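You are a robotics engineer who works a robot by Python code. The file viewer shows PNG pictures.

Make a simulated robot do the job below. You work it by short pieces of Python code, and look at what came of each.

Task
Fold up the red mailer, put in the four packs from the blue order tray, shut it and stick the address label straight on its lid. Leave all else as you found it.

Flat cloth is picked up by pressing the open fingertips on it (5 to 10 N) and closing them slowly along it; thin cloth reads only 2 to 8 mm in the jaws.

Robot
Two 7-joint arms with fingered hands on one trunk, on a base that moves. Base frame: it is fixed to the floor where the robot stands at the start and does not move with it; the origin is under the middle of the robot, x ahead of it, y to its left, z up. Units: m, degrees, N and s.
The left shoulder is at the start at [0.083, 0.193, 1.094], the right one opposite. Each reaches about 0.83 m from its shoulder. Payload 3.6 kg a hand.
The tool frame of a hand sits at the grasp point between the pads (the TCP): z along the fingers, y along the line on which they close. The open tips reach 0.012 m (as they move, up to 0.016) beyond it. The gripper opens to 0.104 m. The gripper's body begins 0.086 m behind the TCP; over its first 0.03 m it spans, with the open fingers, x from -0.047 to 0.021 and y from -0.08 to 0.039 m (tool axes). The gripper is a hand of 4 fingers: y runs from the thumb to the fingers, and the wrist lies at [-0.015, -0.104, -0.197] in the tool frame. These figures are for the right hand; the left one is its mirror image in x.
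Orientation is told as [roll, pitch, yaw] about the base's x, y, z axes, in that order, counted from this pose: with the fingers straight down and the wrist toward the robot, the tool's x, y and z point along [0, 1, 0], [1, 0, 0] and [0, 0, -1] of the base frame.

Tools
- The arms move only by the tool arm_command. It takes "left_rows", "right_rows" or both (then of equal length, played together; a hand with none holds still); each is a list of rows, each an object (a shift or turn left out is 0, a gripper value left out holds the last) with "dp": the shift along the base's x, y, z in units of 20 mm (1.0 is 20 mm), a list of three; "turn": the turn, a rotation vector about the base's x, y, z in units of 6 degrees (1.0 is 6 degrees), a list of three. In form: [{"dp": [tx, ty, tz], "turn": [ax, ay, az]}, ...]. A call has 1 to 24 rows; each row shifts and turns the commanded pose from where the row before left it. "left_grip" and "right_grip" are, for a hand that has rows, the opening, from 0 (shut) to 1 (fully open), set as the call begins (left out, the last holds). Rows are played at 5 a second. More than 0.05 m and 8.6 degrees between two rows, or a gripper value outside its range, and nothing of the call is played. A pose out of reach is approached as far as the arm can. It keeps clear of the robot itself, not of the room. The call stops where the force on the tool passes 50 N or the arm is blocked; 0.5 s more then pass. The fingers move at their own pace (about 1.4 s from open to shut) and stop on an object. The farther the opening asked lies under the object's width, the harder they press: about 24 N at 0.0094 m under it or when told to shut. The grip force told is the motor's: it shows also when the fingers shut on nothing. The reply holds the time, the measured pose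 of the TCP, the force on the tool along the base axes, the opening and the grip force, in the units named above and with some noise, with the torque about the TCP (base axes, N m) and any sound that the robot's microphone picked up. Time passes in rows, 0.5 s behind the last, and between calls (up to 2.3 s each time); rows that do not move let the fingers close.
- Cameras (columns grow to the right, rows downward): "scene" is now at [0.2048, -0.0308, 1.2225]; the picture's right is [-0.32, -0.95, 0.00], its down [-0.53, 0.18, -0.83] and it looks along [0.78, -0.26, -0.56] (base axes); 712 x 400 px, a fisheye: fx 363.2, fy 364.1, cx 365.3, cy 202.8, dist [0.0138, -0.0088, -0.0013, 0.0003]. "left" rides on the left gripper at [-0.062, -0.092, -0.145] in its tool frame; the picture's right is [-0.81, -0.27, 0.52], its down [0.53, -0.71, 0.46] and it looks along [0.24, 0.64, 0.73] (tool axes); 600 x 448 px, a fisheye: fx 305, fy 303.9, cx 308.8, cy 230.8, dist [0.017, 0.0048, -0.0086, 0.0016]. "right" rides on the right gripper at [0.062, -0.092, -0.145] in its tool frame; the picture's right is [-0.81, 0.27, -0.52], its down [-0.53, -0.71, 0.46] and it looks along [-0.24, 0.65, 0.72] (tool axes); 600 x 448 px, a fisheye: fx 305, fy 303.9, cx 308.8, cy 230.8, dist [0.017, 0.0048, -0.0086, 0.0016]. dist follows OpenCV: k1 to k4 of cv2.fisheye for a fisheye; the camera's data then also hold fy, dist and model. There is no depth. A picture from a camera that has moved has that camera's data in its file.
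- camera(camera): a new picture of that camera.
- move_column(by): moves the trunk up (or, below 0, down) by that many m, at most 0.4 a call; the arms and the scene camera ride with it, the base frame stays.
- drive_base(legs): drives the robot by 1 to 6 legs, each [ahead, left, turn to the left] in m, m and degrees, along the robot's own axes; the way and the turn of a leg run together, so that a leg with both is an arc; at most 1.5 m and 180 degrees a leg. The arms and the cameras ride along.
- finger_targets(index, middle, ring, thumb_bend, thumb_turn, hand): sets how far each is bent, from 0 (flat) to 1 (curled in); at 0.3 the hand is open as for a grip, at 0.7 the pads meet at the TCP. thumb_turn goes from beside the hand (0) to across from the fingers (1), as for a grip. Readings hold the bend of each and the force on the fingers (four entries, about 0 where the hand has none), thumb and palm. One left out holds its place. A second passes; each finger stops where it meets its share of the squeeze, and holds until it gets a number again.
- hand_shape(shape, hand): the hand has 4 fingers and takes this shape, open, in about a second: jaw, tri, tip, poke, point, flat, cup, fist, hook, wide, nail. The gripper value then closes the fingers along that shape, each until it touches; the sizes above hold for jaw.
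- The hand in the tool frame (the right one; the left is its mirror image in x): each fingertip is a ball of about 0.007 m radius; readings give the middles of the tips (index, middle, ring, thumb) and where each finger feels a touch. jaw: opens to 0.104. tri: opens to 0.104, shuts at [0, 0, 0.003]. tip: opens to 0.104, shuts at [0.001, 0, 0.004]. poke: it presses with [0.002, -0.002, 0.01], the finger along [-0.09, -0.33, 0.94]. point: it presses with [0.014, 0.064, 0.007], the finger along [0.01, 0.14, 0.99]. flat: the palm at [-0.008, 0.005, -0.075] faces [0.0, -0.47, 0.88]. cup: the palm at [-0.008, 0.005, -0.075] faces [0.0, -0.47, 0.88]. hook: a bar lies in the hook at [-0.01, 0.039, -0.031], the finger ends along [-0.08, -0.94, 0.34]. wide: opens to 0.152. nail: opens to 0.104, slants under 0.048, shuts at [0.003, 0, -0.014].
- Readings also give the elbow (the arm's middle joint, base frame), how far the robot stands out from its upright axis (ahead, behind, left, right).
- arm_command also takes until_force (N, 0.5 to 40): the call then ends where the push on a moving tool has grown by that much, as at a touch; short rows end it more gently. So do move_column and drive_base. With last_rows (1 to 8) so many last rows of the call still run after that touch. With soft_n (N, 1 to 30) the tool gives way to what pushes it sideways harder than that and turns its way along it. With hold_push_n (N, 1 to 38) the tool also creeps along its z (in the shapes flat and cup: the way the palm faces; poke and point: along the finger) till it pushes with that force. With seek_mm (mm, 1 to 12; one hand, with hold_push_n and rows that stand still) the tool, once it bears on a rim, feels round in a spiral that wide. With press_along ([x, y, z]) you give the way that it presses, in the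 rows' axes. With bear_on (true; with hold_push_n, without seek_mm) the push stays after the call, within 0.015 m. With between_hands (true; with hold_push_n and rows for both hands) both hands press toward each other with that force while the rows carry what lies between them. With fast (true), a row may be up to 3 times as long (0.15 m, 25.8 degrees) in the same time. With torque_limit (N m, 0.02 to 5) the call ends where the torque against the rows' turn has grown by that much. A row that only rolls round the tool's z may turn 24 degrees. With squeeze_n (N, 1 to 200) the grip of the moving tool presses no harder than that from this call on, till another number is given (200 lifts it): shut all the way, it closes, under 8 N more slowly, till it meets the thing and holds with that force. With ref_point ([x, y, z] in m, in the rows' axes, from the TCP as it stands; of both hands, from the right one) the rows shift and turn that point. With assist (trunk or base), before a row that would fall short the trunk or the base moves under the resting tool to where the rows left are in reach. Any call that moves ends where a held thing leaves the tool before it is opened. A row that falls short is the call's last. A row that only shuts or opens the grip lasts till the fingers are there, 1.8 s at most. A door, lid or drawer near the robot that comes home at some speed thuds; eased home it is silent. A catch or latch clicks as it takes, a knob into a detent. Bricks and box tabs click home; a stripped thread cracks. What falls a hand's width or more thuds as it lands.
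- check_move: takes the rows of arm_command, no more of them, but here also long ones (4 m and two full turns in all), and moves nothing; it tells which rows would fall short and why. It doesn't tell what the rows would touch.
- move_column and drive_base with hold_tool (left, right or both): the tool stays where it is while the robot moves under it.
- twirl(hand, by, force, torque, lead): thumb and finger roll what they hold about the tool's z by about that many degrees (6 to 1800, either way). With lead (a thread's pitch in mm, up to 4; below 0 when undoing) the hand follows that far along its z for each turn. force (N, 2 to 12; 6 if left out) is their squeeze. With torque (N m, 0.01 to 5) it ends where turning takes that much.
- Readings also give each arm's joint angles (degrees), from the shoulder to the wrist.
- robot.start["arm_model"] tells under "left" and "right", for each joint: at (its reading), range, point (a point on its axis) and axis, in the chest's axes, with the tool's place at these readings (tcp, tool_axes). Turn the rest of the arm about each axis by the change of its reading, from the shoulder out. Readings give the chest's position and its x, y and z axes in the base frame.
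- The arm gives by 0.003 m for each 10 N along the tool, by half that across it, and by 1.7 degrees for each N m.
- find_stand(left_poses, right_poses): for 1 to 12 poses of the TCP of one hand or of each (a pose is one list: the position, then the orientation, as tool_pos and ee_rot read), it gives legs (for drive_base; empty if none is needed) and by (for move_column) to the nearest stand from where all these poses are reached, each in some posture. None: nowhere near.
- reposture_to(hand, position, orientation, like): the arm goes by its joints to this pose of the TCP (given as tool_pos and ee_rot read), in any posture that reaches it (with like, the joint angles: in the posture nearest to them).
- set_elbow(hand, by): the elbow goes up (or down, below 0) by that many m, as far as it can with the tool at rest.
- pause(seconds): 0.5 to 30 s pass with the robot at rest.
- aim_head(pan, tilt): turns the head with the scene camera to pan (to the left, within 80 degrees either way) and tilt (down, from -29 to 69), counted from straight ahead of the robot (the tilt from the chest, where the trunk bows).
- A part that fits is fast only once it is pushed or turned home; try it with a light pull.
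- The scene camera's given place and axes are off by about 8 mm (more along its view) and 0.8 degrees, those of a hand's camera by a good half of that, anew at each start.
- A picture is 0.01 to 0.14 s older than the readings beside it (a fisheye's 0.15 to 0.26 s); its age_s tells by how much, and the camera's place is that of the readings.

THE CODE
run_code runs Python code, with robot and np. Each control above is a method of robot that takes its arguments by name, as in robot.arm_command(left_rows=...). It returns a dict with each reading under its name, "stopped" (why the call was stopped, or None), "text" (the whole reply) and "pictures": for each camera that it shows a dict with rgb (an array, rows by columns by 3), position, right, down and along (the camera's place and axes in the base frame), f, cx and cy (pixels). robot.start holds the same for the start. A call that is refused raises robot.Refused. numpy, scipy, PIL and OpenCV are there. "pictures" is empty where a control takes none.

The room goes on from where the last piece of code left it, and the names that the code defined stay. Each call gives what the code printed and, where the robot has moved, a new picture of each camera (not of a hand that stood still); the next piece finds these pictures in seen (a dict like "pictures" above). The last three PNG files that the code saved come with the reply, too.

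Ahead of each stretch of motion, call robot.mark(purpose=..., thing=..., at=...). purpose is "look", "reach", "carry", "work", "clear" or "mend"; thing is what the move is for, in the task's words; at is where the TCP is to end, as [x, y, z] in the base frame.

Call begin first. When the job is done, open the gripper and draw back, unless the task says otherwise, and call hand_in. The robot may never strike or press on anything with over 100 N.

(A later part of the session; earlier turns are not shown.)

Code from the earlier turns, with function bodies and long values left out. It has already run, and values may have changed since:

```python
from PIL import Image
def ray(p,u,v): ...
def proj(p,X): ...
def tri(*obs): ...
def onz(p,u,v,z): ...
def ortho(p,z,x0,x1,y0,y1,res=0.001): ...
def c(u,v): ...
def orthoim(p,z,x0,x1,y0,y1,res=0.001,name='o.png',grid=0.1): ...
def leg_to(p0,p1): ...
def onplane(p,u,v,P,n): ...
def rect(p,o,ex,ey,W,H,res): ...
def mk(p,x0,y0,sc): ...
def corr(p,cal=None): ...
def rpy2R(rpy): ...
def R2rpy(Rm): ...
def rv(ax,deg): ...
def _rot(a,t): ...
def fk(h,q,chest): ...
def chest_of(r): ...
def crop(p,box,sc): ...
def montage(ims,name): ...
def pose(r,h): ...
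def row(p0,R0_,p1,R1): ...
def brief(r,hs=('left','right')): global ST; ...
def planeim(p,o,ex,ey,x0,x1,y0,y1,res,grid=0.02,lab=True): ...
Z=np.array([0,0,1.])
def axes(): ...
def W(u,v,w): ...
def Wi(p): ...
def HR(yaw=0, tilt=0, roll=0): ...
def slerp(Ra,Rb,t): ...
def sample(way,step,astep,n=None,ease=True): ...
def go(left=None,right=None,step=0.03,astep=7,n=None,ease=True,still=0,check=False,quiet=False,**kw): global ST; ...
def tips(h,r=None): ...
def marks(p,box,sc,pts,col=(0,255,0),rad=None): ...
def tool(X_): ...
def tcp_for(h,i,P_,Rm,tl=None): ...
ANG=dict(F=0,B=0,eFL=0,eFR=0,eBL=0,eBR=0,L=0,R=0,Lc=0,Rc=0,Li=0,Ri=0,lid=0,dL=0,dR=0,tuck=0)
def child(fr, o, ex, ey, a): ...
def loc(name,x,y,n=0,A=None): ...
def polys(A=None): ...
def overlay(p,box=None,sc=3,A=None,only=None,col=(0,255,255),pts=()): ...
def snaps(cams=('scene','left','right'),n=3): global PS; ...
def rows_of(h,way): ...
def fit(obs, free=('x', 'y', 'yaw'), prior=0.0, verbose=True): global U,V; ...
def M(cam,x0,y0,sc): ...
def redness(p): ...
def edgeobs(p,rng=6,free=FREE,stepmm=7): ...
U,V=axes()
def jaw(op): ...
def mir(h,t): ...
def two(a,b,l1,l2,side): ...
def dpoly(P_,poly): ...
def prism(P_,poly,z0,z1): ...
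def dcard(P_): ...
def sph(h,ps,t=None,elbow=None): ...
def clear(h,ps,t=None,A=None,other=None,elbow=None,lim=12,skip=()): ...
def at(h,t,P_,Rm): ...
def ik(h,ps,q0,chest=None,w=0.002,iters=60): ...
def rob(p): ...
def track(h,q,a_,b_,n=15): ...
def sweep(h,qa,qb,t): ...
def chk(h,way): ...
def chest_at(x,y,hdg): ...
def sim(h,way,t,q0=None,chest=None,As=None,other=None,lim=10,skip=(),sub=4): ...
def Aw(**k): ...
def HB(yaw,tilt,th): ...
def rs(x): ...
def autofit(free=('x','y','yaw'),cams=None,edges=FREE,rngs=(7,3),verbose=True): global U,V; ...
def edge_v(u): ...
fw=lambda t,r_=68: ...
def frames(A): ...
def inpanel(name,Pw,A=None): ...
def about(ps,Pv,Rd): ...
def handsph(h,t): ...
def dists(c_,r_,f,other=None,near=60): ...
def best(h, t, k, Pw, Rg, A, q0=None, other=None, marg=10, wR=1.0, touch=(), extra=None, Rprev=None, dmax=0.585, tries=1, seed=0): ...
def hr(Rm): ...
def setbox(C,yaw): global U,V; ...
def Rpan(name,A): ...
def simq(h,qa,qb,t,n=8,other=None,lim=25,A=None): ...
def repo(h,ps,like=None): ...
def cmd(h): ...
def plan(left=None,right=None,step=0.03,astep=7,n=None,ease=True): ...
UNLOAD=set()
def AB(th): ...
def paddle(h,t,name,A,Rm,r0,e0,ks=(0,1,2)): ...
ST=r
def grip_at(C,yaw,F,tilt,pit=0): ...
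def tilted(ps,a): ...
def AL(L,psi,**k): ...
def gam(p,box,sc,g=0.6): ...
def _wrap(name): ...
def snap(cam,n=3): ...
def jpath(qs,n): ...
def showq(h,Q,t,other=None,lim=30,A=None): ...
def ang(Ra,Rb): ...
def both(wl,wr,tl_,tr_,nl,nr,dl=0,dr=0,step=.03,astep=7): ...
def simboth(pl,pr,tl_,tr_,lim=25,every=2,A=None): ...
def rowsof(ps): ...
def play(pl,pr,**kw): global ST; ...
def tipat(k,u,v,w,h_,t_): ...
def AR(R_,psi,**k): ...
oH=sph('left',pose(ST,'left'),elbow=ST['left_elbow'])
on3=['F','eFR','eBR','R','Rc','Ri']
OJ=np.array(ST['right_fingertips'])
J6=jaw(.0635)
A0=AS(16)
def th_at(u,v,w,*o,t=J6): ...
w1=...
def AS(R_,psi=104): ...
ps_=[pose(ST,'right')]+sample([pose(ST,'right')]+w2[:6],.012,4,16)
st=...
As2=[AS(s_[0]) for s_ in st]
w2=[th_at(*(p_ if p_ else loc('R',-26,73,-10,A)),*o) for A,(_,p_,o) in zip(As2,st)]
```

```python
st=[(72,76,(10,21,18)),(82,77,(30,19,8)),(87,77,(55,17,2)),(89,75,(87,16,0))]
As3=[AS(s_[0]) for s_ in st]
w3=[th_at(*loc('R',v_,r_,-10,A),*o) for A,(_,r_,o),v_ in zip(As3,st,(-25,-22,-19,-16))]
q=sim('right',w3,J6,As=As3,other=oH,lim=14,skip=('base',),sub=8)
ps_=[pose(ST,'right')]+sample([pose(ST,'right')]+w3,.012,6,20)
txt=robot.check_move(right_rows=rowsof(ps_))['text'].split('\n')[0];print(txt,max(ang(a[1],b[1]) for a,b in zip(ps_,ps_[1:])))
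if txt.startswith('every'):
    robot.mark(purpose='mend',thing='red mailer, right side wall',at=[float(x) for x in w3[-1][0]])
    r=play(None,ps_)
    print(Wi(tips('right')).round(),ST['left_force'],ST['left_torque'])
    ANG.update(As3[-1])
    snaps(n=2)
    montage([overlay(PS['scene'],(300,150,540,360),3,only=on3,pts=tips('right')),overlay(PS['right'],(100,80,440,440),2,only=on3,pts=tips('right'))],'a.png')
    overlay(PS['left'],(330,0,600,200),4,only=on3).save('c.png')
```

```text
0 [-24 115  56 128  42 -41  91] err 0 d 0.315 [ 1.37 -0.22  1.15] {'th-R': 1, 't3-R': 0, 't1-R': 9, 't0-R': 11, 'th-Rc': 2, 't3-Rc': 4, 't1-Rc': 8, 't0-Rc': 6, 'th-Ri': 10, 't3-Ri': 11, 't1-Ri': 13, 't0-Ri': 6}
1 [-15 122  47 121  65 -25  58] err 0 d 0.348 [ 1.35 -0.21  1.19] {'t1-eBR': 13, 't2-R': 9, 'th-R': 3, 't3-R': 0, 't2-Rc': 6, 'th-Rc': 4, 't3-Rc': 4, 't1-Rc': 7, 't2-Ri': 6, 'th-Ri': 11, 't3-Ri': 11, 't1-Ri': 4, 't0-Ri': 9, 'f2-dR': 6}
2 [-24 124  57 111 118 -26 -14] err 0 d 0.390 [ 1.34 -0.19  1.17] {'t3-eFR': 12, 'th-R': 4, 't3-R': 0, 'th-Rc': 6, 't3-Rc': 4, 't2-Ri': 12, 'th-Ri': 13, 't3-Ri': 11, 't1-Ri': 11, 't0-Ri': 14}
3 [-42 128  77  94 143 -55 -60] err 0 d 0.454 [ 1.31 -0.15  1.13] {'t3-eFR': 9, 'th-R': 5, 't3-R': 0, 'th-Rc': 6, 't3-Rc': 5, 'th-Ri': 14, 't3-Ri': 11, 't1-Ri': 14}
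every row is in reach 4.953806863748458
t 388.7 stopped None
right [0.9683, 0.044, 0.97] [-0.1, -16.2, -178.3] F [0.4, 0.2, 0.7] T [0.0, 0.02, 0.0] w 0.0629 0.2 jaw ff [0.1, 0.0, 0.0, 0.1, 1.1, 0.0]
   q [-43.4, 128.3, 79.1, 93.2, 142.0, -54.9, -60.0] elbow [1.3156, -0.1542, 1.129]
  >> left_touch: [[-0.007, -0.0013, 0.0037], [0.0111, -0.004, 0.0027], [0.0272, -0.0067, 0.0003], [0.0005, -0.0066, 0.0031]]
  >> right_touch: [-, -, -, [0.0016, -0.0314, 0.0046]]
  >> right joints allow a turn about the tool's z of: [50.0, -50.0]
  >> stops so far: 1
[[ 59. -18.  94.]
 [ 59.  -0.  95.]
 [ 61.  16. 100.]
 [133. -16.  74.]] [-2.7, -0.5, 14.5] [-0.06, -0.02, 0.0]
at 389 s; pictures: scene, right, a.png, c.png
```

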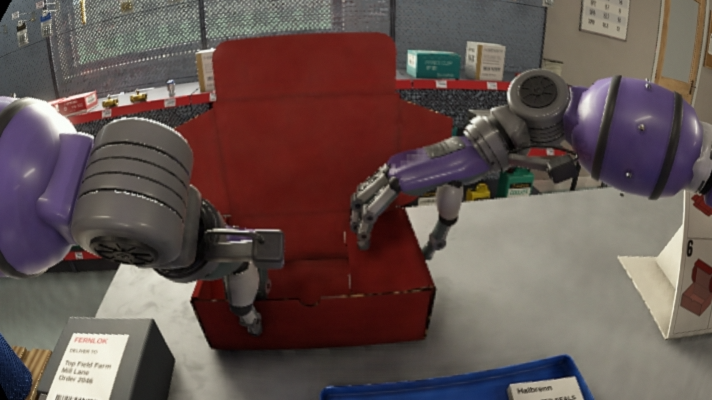

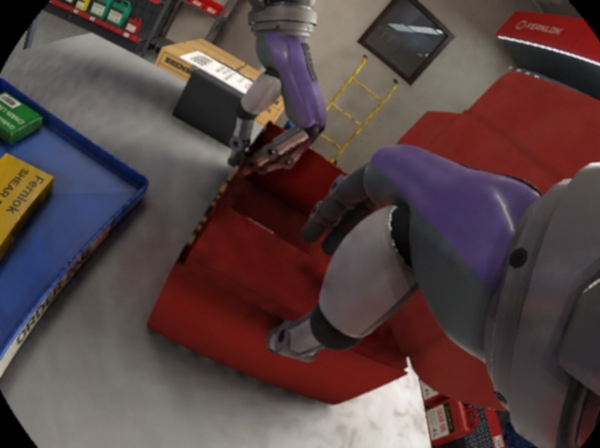

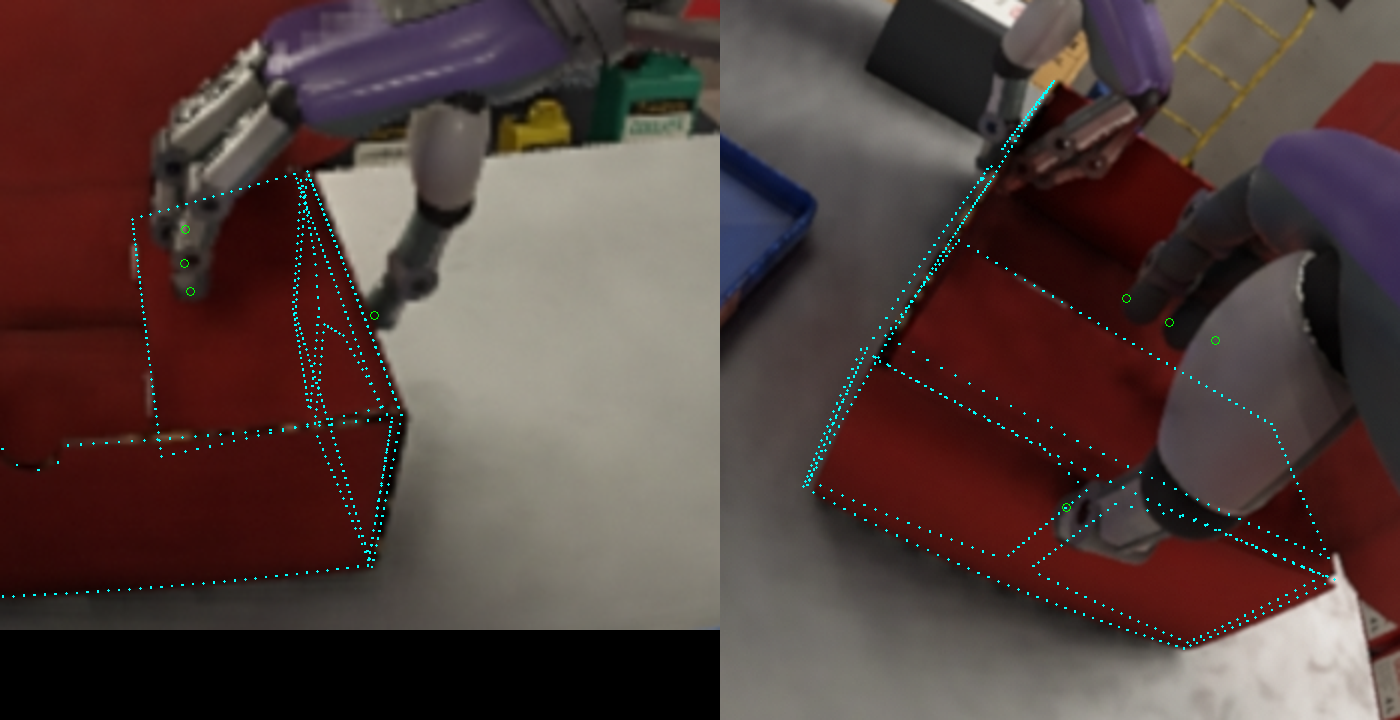

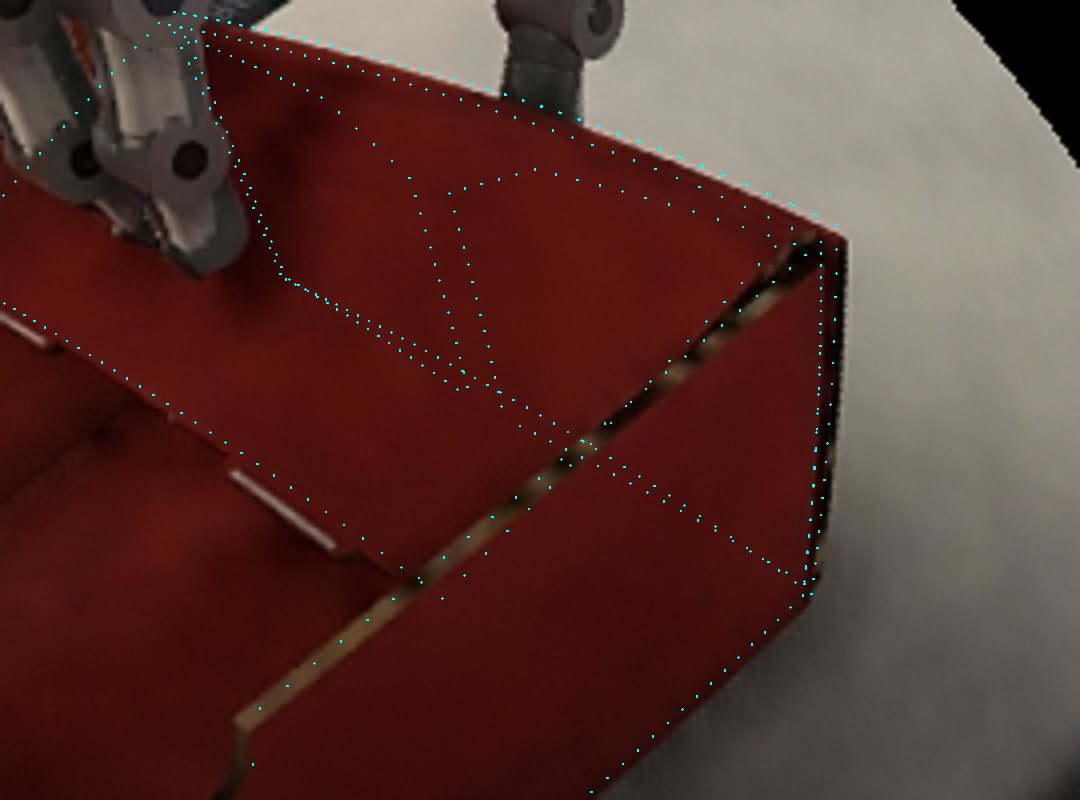

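```python
robot.mark(purpose='work',thing='red mailer, right inner wall tabs',at=[float(x) for x in W(126,-8,29)])
r=go(right=[th_at(133.5,-13,60,90,0,0)],step=.012,astep=4)
print(Wi(tips('right')).round().tolist())
Rm=HR(90,0)
way=[(W(104,-11,56),Rm),(W(111,-9,48),Rm),(W(112,-8,34),Rm)]
r=go(right=way,n=8,right_grip=0.3)
print(Wi(tips('right')).round().tolist())
ANG.update(R=89,Rc=90,Ri=68)
snaps(('left',),n=2)
gam(PS['left'],(330,0,600,200),4,.6).save('c.png')
```

```text
t 390.4 stopped None
right [0.9653, 0.0449, 0.9445] [0.2, 0.2, -175.5] F [0.9, 0.1, 1.1] T [0.0, -0.02, 0.0] w 0.0635 0.0 jaw ff [0.0, 0.3, 0.0, 0.0, 1.1, 0.1]
   q [-37.4, 137.3, 71.9, 90.9, 132.5, -59.8, -52.0] elbow [1.2729, -0.1331, 1.159]
  >> left_touch: [[-0.0064, -0.0026, 0.0036], [0.0117, -0.0041, 0.0025], [0.0261, -0.0051, 0.0], [0.001, -0.0061, 0.0031]]
  >> right_touch: [-, [-0.0123, 0.0378, 0.0118], -, [0.0005, -0.0329, 0.0032]]
  >> right joints allow a turn about the tool's z of: [110.0, -30.0]
  >> stops so far: 1
[[56.0, -18.0, 58.0], [55.0, -1.0, 58.0], [55.0, 15.0, 63.0], [133.0, -12.0, 60.0]]
t 392.5 stopped None
right [0.983, 0.0511, 0.9169] [0.1, -0.1, -174.9] F [-1.1, -0.4, 1.8] T [0.02, 0.01, 0.01] w 0.0332 0.1 jaw ff [0.6, 1.0, 0.1, 0.0, 0.0, 0.1]
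   q [-40.7, 135.5, 71.2, 89.8, 132.1, -59.1, -56.7] elbow [1.2832, -0.1333, 1.1415]
  >> left_touch: [[-0.0065, -0.002, 0.0036], [0.0112, -0.0041, 0.0029], [0.027, -0.0062, 0.0008], [0.0002, -0.0059, 0.0027]]
  >> right_touch: [[0.0059, 0.018, 0.0062], [-0.0105, 0.0169, 0.0061], -, -]
  >> right joints allow a turn about the tool's z of: [120.0, -30.0]
  >> stops so far: 1
[[89.0, -14.0, 31.0], [89.0, 3.0, 31.0], [89.0, 20.0, 33.0], [136.0, -7.0, 33.0]]
at 393 s; pictures: scene, right, c.png
```

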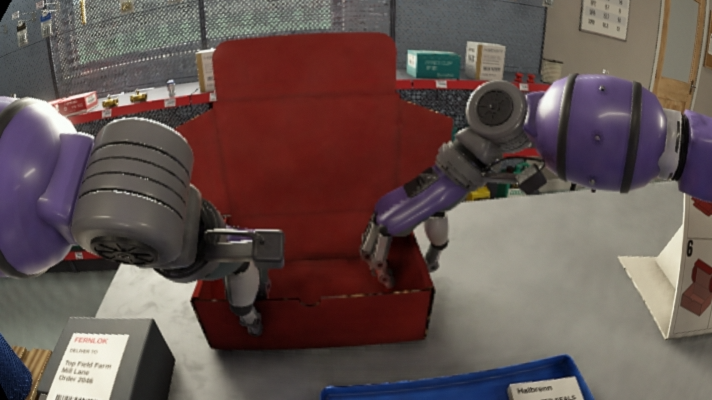

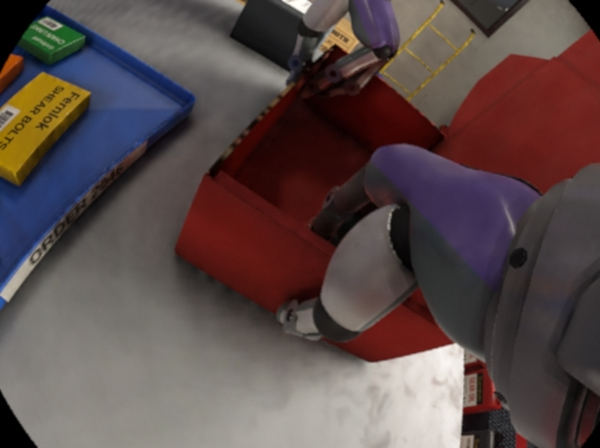

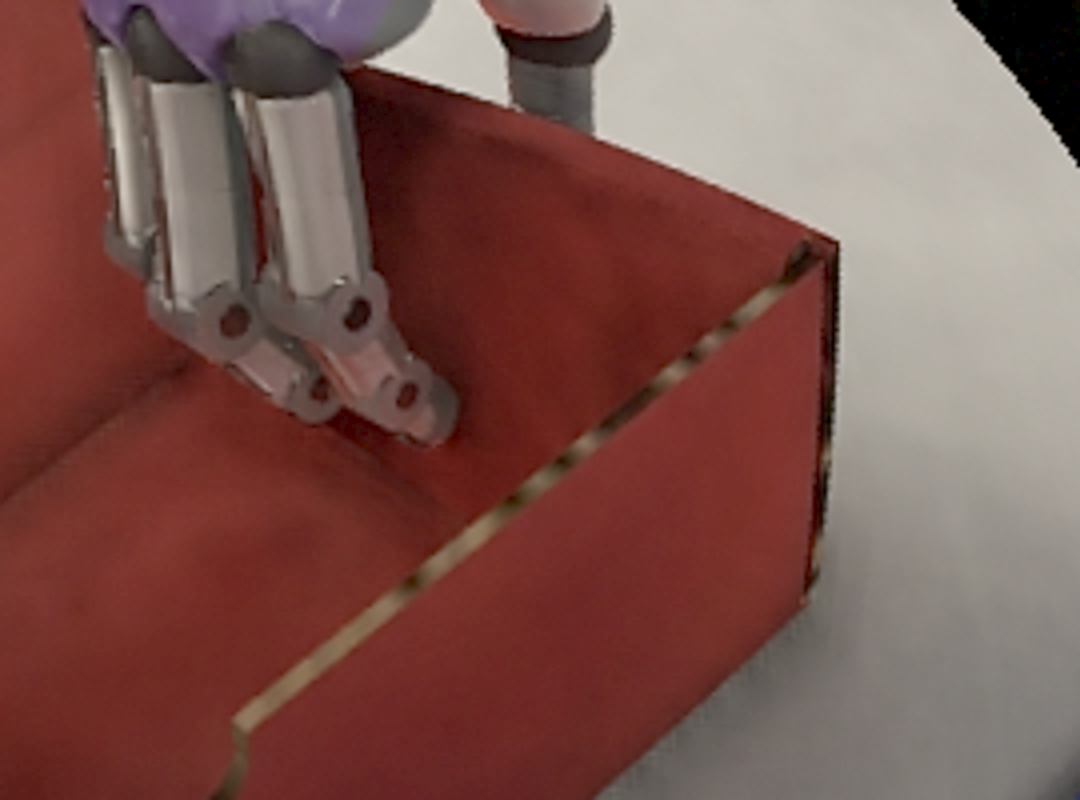

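```python
r=go(right=[(W(124,-8,27),HR(90,-2))],n=4,still=4,right_grip=0.0)
print(Wi(tips('right')).round().tolist(),ST['left_force'])
p0,R0_=pose(ST,'right');th=tips('right')[3]
ps=about((p0,R0_),th,rv(V,13));ps=(ps[0]+U*0.005,ps[1])
print(hr(ps[1]),chk('right',[ps]))
r=go(right=[ps],n=6,still=3)
print(Wi(tips('right')).round(1).tolist(),ST['left_force'],ST['right_bend'])
snaps(('left',),n=2)
gam(PS['left'],(330,0,600,200),4,.6).save('c.png')
```

```text
t 394.6 stopped None
right [0.9924, 0.052, 0.9117] [-0.7, 1.4, -175.1] F [-7.2, -0.6, 5.7] T [0.04, 0.3, 0.15] w 0.0239 24.1 jaw ff [14.2, 9.0, 4.5, 0.1, 19.2, 0.0]
   q [-40.0, 134.6, 70.1, 91.1, 130.4, -58.7, -56.3] elbow [1.2851, -0.1346, 1.1448]
  >> left_touch: [[-0.0071, -0.0011, 0.0046], [0.0097, -0.0034, 0.0036], [0.027, -0.006, -0.0002], [0.0005, -0.0053, 0.0026]]
  >> right_touch: [[0.0056, 0.0212, 0.0055], [-0.0109, 0.0205, 0.0054], [-0.0286, 0.0195, 0.0008], [-0.0001, -0.0051, 0.0018]]
  >> right joints allow a turn about the tool's z of: [120.0, -30.0]
  >> stops so far: 1
[[97.0, -14.0, 25.0], [97.0, 4.0, 25.0], [97.0, 21.0, 30.0], [133.0, -8.0, 27.0]] [-0.3, 0.9, 12.5]
[90 12 -1] every row is in reach
t 396.6 stopped None
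right [1.0028, 0.0517, 0.9092] [0.0, -10.8, -175.4] F [-1.2, -1.0, -2.0] T [0.03, -0.06, 0.04] w 0.0157 23.8 jaw ff [10.0, 4.6, 2.8, 0.0, 16.6, 0.2]
   q [-47.1, 128.5, 75.5, 89.3, 139.6, -57.8, -67.4] elbow [1.311, -0.1489, 1.1161]
  >> left_touch: [[-0.0062, -0.002, 0.004], [0.01, -0.0041, 0.0028], [0.0258, -0.0063, 0.0003], [-0.0003, -0.0054, 0.0019]]
  >> right_touch: [[0.0076, 0.013, 0.0021], [-0.0104, 0.0125, 0.0017], [-0.0265, 0.0129, -0.0021], [0.0015, 0.004, 0.0002]]
  >> right joints allow a turn about the tool's z of: [40.0, -50.0]
  >> stops so far: 1
[[114.8, -16.0, 27.6], [113.8, 2.3, 27.7], [115.1, 18.3, 31.9], [132.7, -10.3, 26.2]] [0.5, 0.7, 13.6] [0.63, 0.63, 0.62, 0.75, 1.0]
at 397 s; pictures: scene, right, c.png
```

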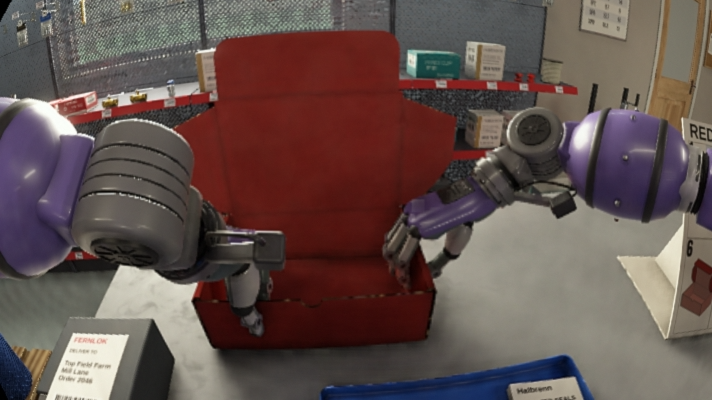

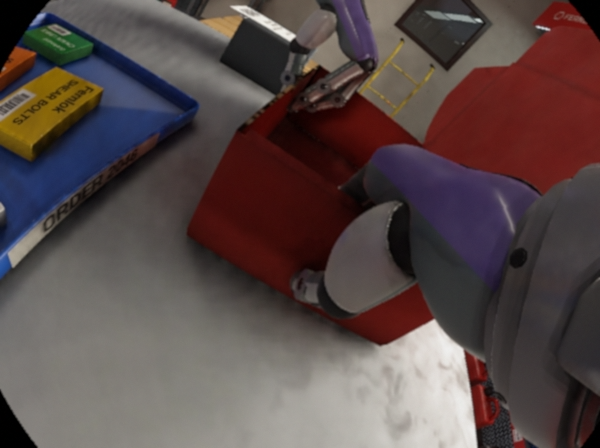

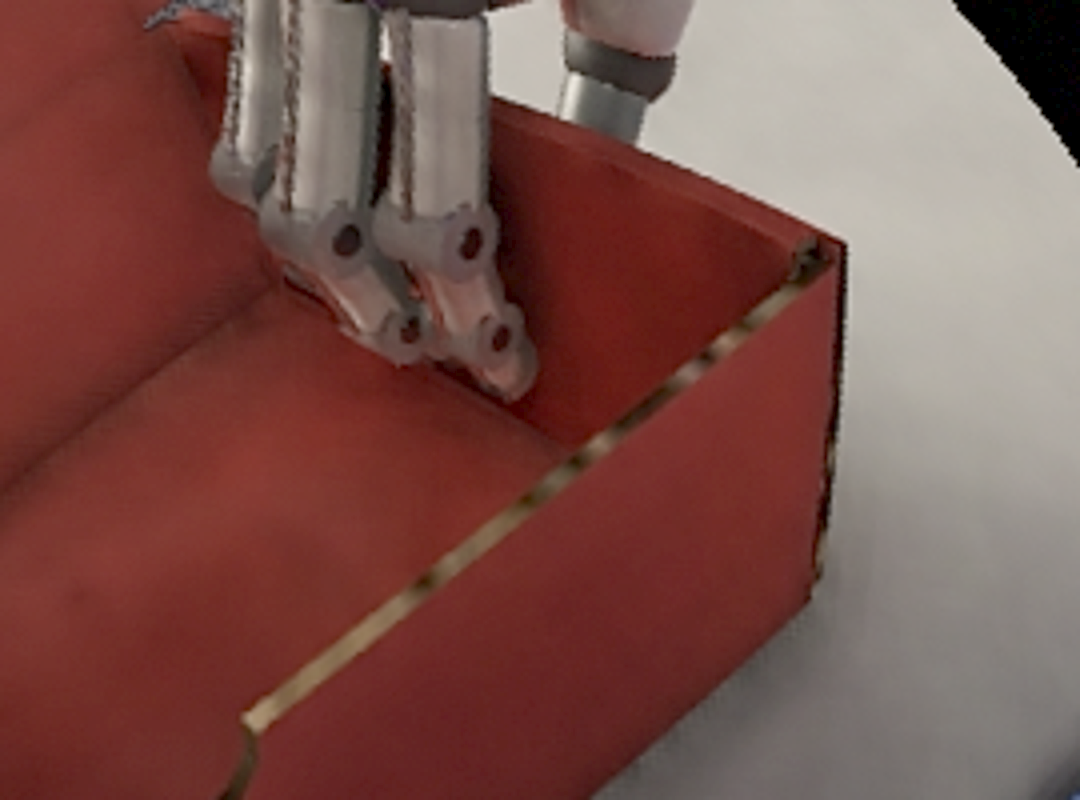

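```python
p0,R0_=pose(ST,'right');th=tips('right')[3]
ps=about((p0,R0_),th,rv(V,-13));ps=(ps[0]+U*0.001,ps[1]);ps2=(ps[0]-Z*.007,ps[1])
r=go(right=[ps,ps2],n=8,still=2,step=.003,astep=3)
print(Wi(tips('right')).round(1).tolist(),ST['left_force'],ST['right_bend'])
ANG.update(R=90,Rc=90,Ri=91,eFR=90,eBR=90)
snaps(('left',),n=2)
gam(PS['left'],(330,0,600,200),4,.6).save('c.png')
```

```text
t 398.7 stopped None
right [1.0009, 0.0543, 0.9088] [-0.2, 1.6, -175.3] F [-2.0, -1.6, 9.6] T [0.02, 0.11, 0.09] w 0.0151 24.2 jaw ff [11.5, 5.1, 3.0, 0.0, 17.9, 0.1]
   q [-40.2, 134.1, 69.8, 90.3, 130.8, -59.6, -57.4] elbow [1.2879, -0.1356, 1.1442]
  >> left_touch: [[-0.0074, -0.0009, 0.0044], [0.0101, -0.0033, 0.0035], [0.026, -0.004, 0.0003], [0.0004, -0.0041, 0.0018]]
  >> right_touch: [[0.0073, 0.0112, 0.0025], [-0.0113, 0.0117, 0.0035], [-0.0274, 0.0111, -0.0008], [0.0006, 0.0025, 0.0008]]
  >> right joints allow a turn about the tool's z of: [130.0, -40.0]
  >> heard: click, click
  >> stops so far: 1
[[114.6, -13.5, 23.0], [114.4, 4.7, 23.4], [114.5, 20.9, 27.6], [132.5, -7.2, 25.6]] [1.1, 1.4, 13.3] [0.64, 0.64, 0.64, 0.74, 1.0]
at 399 s; pictures: scene, right, c.png
```

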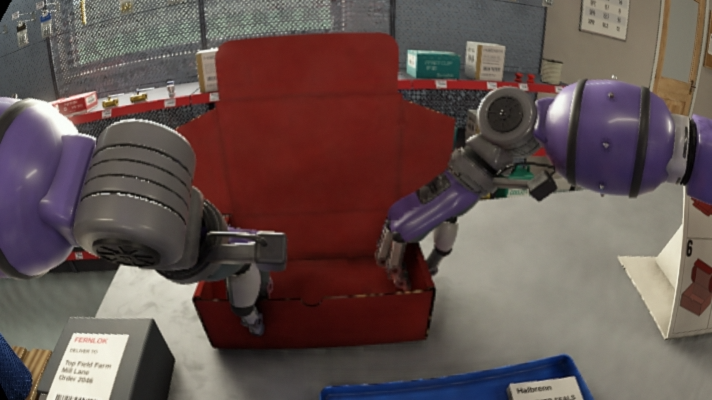

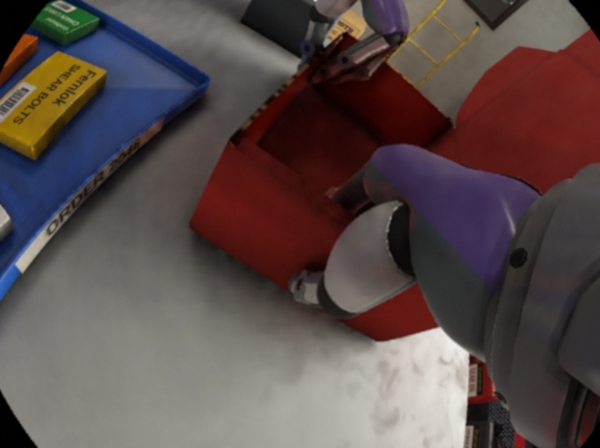

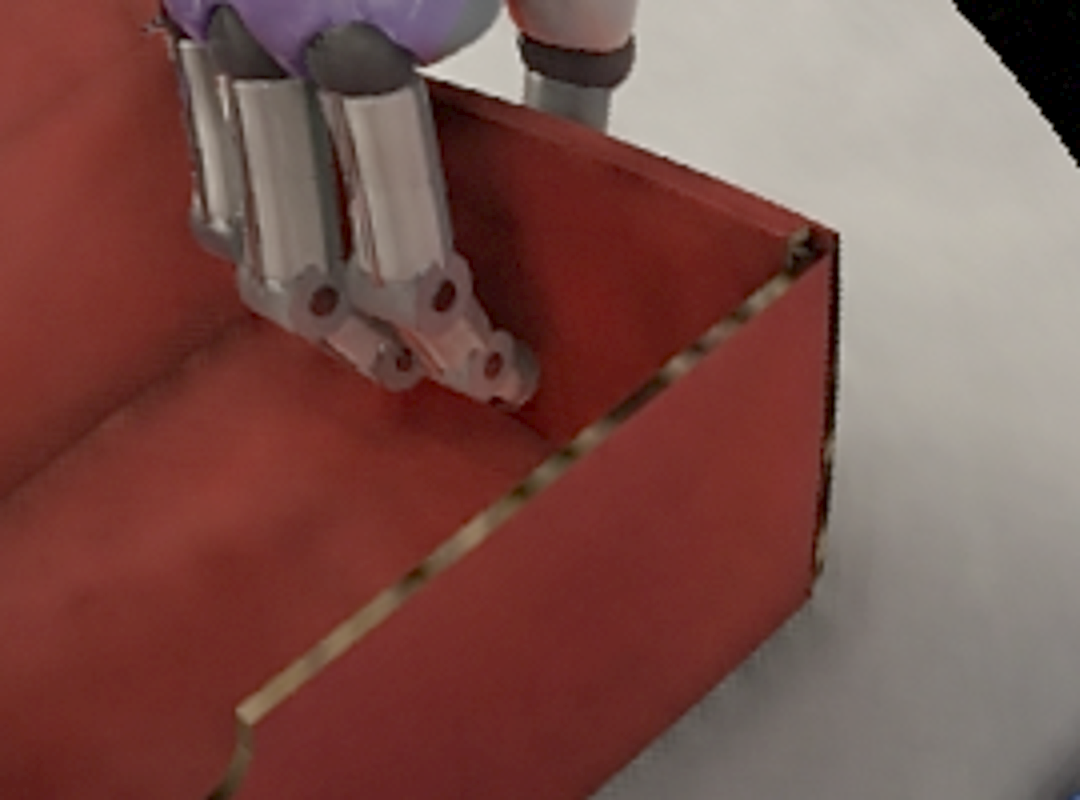

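```python
snaps(n=8)
gam(PS['right'],(270,50,470,190),6,.42).save('a.png')
gam(PS['left'],(390,30,490,130),9,.45).save('b.png')
montage([gam(PS['scene'],(180,255,240,325),9,.6),gam(PS['scene'],(390,250,450,320),9,.6)],'c.png')
```

```text
at 399 s; pictures: a.png, b.png, c.png
```

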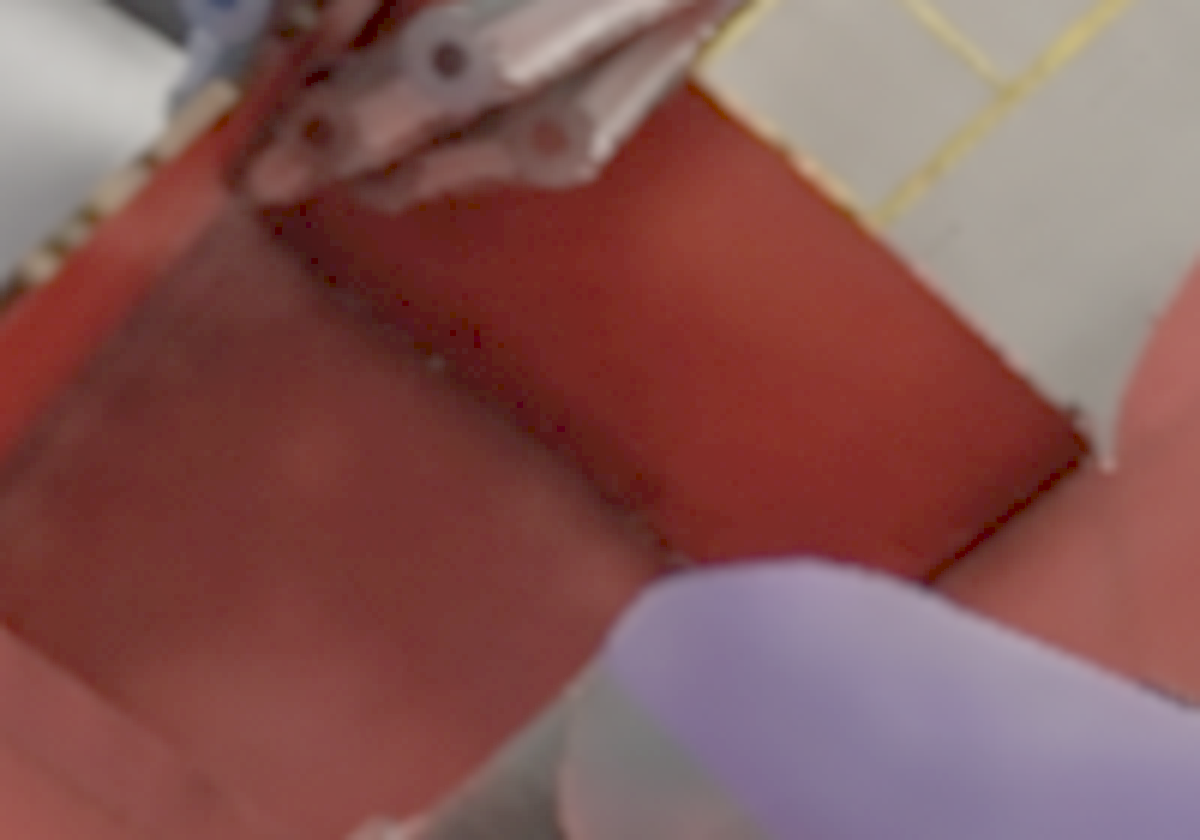

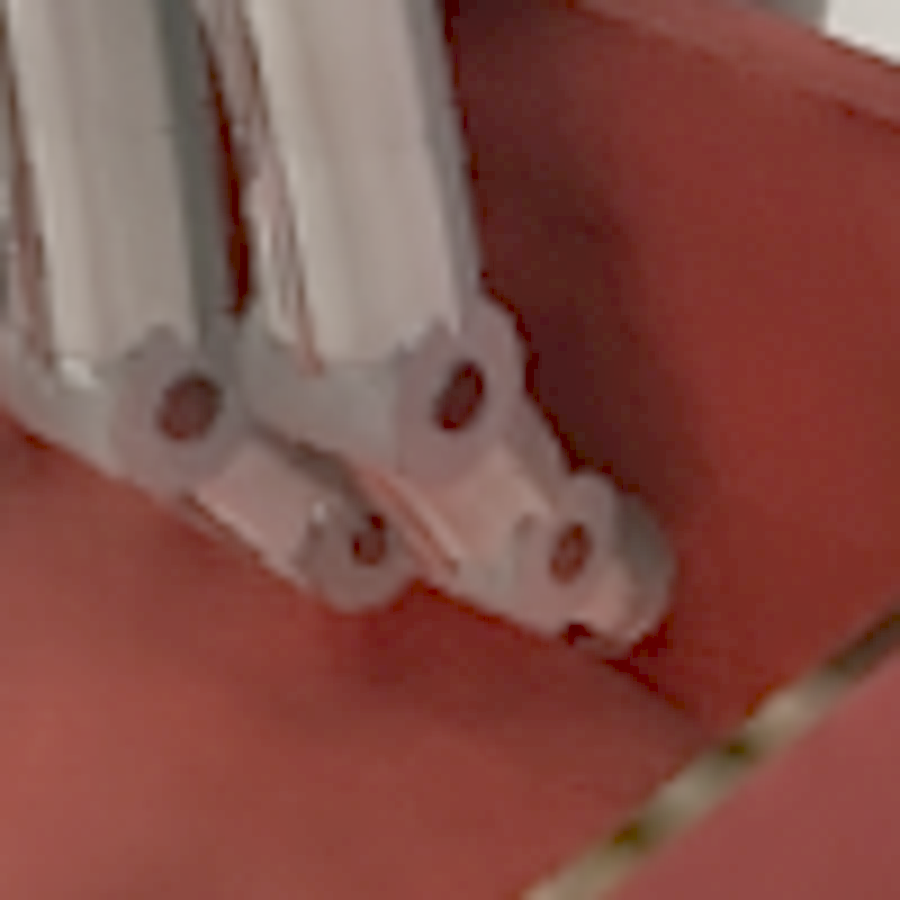

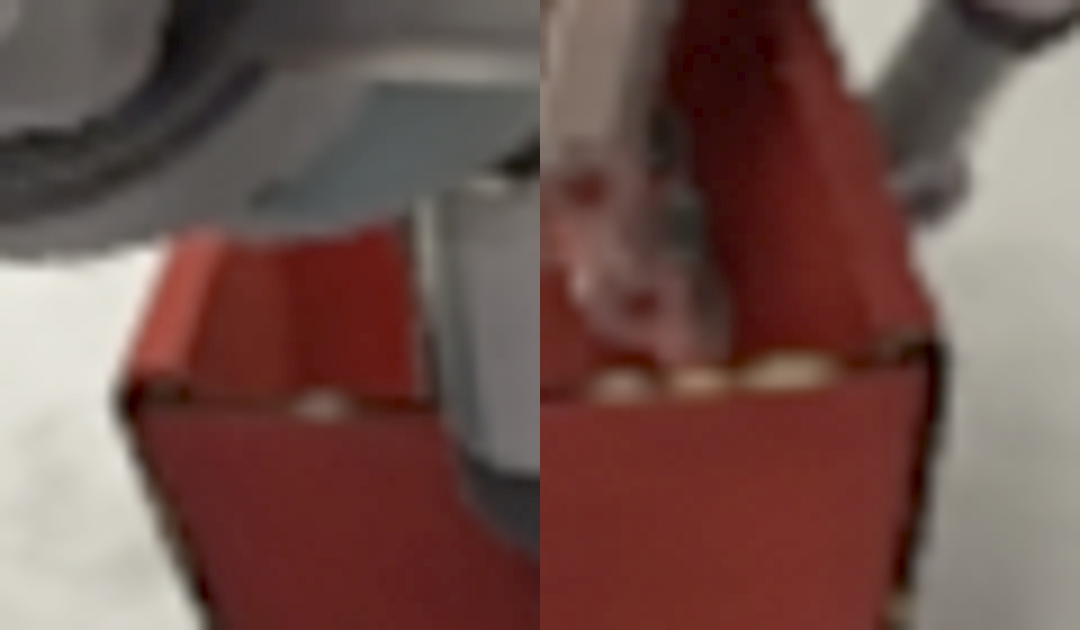

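```python
ms=M('scene',0,0,1)
print(Wi(tips('left')).round().tolist(),Wi(tips('right')).round().tolist())
oR=sph('right',pose(ST,'right'),elbow=ST['right_elbow'])
pL,RL=pose(ST,'left');J4=jaw(.045)
way=[(pL+Z*.03,RL),(pL+Z*.062,slerp(RL,HR(-90,0),.08)),(W(-100,-45,116),HR(-50,-2)),(W(-122,-6,112),HR(-86,0)),(W(-123,-4,80),HR(-90,0)),(W(-123,-4,27),HR(-90,0))]
sim('left',way,J4,other=oR,lim=16,skip=('base',),sub=8);print(chk('left',way))
overlay(PS['scene'],(150,180,470,380),3,only=['F','L','R','Lc','Rc','B']).save('a.png')
```

```text
[[-56.0, -75.0, 42.0], [-73.0, -73.0, 43.0], [-89.0, -74.0, 45.0], [-63.0, -86.0, 43.0]] [[115.0, -13.0, 23.0], [114.0, 5.0, 23.0], [114.0, 21.0, 28.0], [132.0, -7.0, 26.0]]
0 [ 150   41 -104  127   74  -73   82] err 0 d 0.319 [ 0.52 -0.22  1.2 ] {'t3-F': 15}
1 [ 153   43 -101  125   80  -71   71] err 0 d 0.328 [ 0.51 -0.23  1.2 ] {}
2 [146  52 -97 112 101 -60  10] err 0 d 0.385 [ 0.48 -0.25  1.17] {}
3 [135  45 -89  86 124 -74 -47] err 0 d 0.480 [ 0.5  -0.21  1.14] {}
4 [131  44 -89  85 124 -74 -53] err 0 d 0.483 [ 0.5  -0.21  1.12] {'t2-Li': 14, 't1-Li': 14, 't0-Li': 14}
5 [126  45 -91  86 122 -69 -56] err 0 d 0.478 [ 0.5  -0.21  1.1 ] {'palm-L': 14, 'palm-Lc': 8, 't2-Li': 15, 'palm-Li': 9, 't1-Li': 15, 't0-Li': 15}
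every row is in reach
at 399 s; pictures: scene, a.png
```

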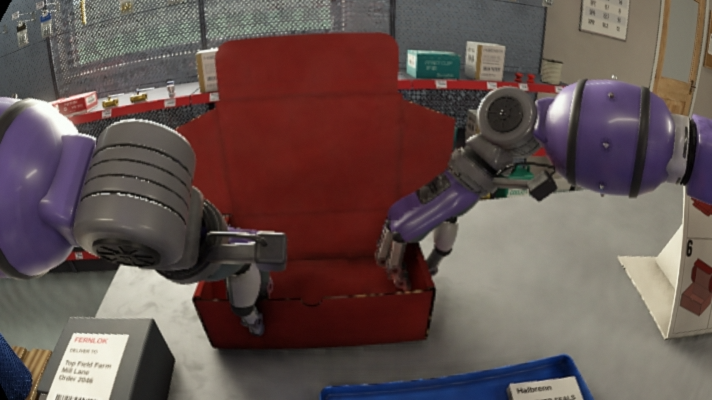

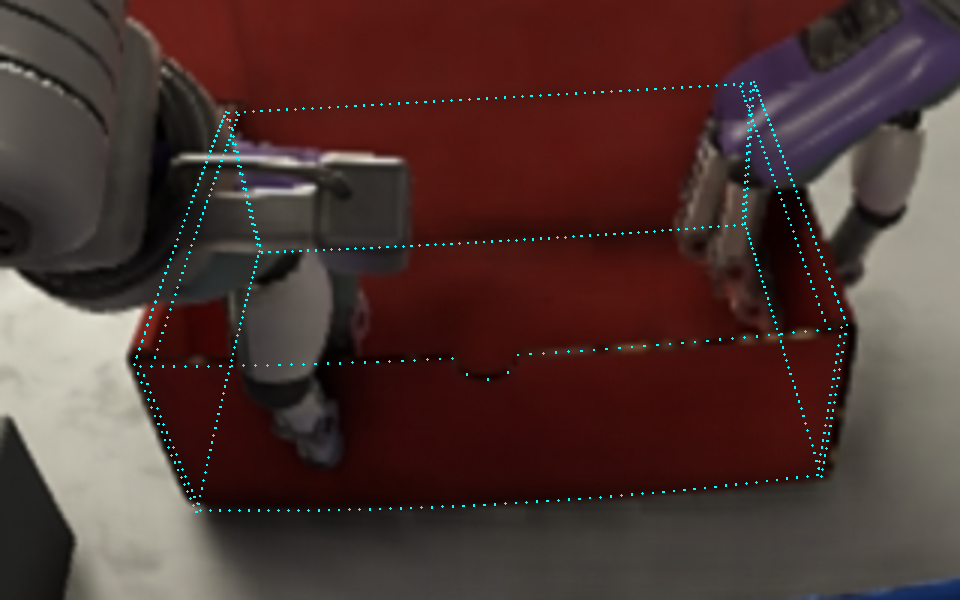

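```python
_go=go
def go(*a,**k):
    r=_go(*a,**k)
    if r and k.get('quiet') and ('heard' in r['text'] or r['stopped']):print([l for l in r['text'].split('\n') if 'heard' in l],r['stopped'])
    return r
robot.mark(purpose='reach',thing='red mailer, left wall',at=[float(x) for x in way[-1][0]])
UNLOAD.add('left')
r=go(left=[(pL+Z*.001,RL)],n=1,left_grip=0.42,quiet=True)
r=go(left=way,step=.028,astep=8)
robot.mark(purpose='work',thing='red mailer, left inner wall tabs',at=[float(x) for x in W(-128,-4,24)])
r=go(left=[(W(-126,-4,27),HR(-90,0))],n=3,still=4,left_grip=0.0)
print(Wi(tips('left')).round(1).tolist(),ST['right_force'])
```

```text
t 403.2 stopped None
left [0.747, 0.0339, 0.9094] [0.1, -0.1, 4.7] F [-0.2, 0.8, -0.1] T [0.01, 0.03, 0.01] w 0.0436 0.0 jaw ff [0.0, 0.0, 0.0, 0.0, 0.1, 0.0]
   q [126.2, 45.5, -91.5, 86.6, 122.2, -67.9, -56.0] elbow [0.4977, -0.2117, 1.1019]
  >> right_touch: [[0.006, 0.0106, 0.0018], [-0.0109, 0.0105, 0.0028], [-0.0272, 0.0107, -0.0013], [0.0011, 0.0022, 0.0007]]
  >> left joints allow a turn about the tool's z of: [120.0, -210.0]
  >> stops so far: 1
t 405.5 stopped None
left [0.7465, 0.0353, 0.9086] [0.0, -0.2, 4.5] F [1.7, -1.1, -0.9] T [0.0, -0.04, -0.13] w 0.0065 23.7 jaw ff [10.7, 8.2, 3.8, 0.1, 21.5, 0.0]
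   q [126.0, 45.2, -91.4, 85.8, 122.3, -68.3, -56.6] elbow [0.5031, -0.212, 1.1001]
  >> left_touch: [[-0.0067, 0.0073, 0.0034], [0.0109, 0.0071, 0.0031], [0.0271, 0.0084, -0.0005], [-0.0018, -0.0021, 0.0013]]
  >> right_touch: [[0.0058, 0.0108, 0.0021], [-0.0095, 0.0111, 0.0027], [-0.0292, 0.0101, -0.0008], [0.0007, 0.0021, 0.001]]
  >> left joints allow a turn about the tool's z of: [120.0, -230.0]
  >> stops so far: 1
[[-113.8, -9.1, 23.1], [-113.0, 7.4, 22.5], [-111.1, 23.4, 27.0], [-131.7, -4.6, 23.3]] [-1.8, -1.3, 9.4]
at 406 s; pictures: scene, left
```

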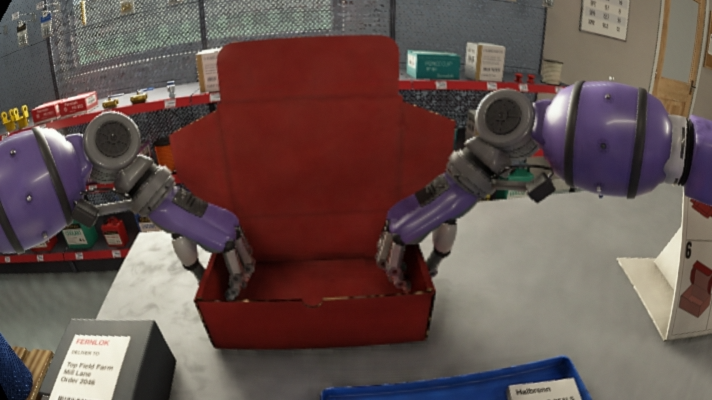

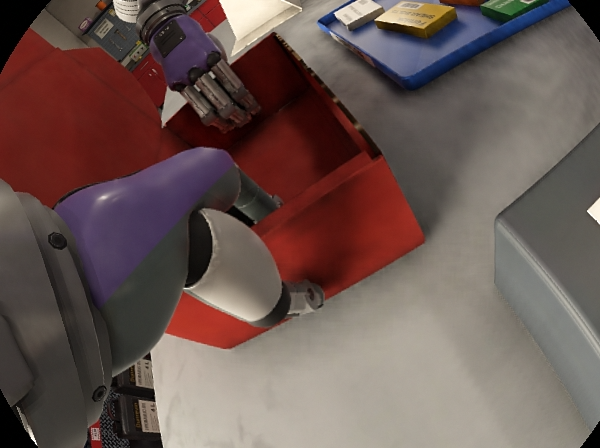

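```python
p0,R0_=pose(ST,'left');th=tips('left')[3]
ps=about((p0,R0_),th,rv(V,7));ps=(ps[0]-Z*.010-U*.001,ps[1]);print(hr(ps[1]))
r=go(left=[ps],n=7,still=2)
print(Wi(tips('left')).round(1).tolist(),ST['right_force'],ST['left_bend'])
```

```text
[-90  -7   0]
t 407.4 stopped None
left [0.7483, 0.0355, 0.9084] [0.5, 6.5, 4.6] F [0.9, -3.5, 19.0] T [0.05, -0.09, -0.14] w 0.0076 23.9 jaw ff [13.0, 9.9, 3.2, 0.0, 24.7, 0.0]
   q [128.5, 42.4, -93.6, 86.3, 117.2, -69.9, -51.9] elbow [0.5121, -0.2006, 1.1125]
  >> left_touch: [[-0.0059, 0.0059, 0.003], [0.01, 0.0064, 0.0041], [0.0275, 0.0058, 0.0004], [-0.0011, -0.0029, 0.0019]]
  >> right_touch: [[0.0052, 0.0114, 0.0024], [-0.0098, 0.011, 0.0028], [-0.029, 0.0103, -0.0015], [0.0003, 0.0027, 0.0009]]
  >> left joints allow a turn about the tool's z of: [120.0, -210.0]
  >> stops so far: 1
[[-113.2, -10.0, 22.5], [-113.1, 6.2, 22.2], [-112.0, 23.4, 26.4], [-130.8, -4.1, 24.8]] [-2.8, 2.1, 8.7] [0.7, 0.68, 0.68, 0.69, 1.0]
at 407 s; pictures: scene, left
```

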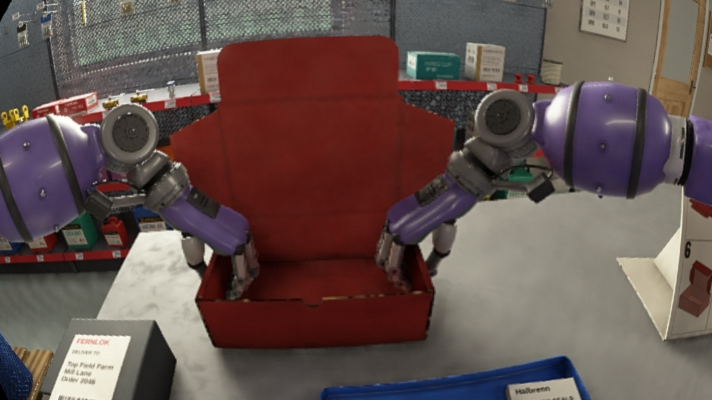

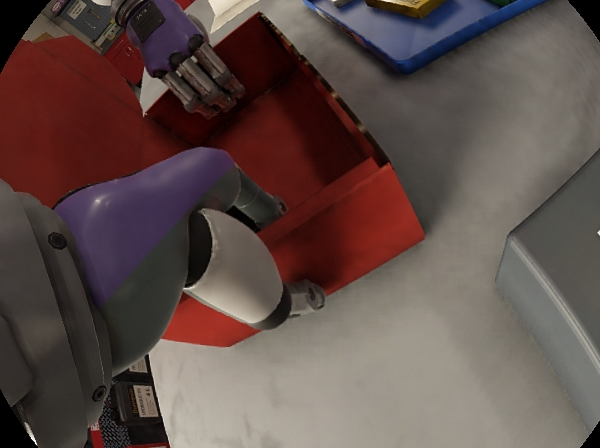

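```python
snaps(n=6)
a=gam(PS['left'],(350,130,420,200),9,.7);b=gam(PS['right'],(198,112,268,182),9,.55).transpose(Image.FLIP_LEFT_RIGHT)
montage([a,b],'a.png')
a=gam(PS['left'],(170,50,320,170),5,.42);b=gam(PS['right'],(270,50,420,170),5,.42).transpose(Image.FLIP_LEFT_RIGHT)
montage([a,b],'b.png')
montage([gam(PS['scene'],(185,270,235,320),11,.6),gam(PS['scene'],(395,262,445,312),11,.6).transpose(Image.FLIP_LEFT_RIGHT)],'c.png')
```

```text
at 407 s; pictures: a.png, b.png, c.png
```

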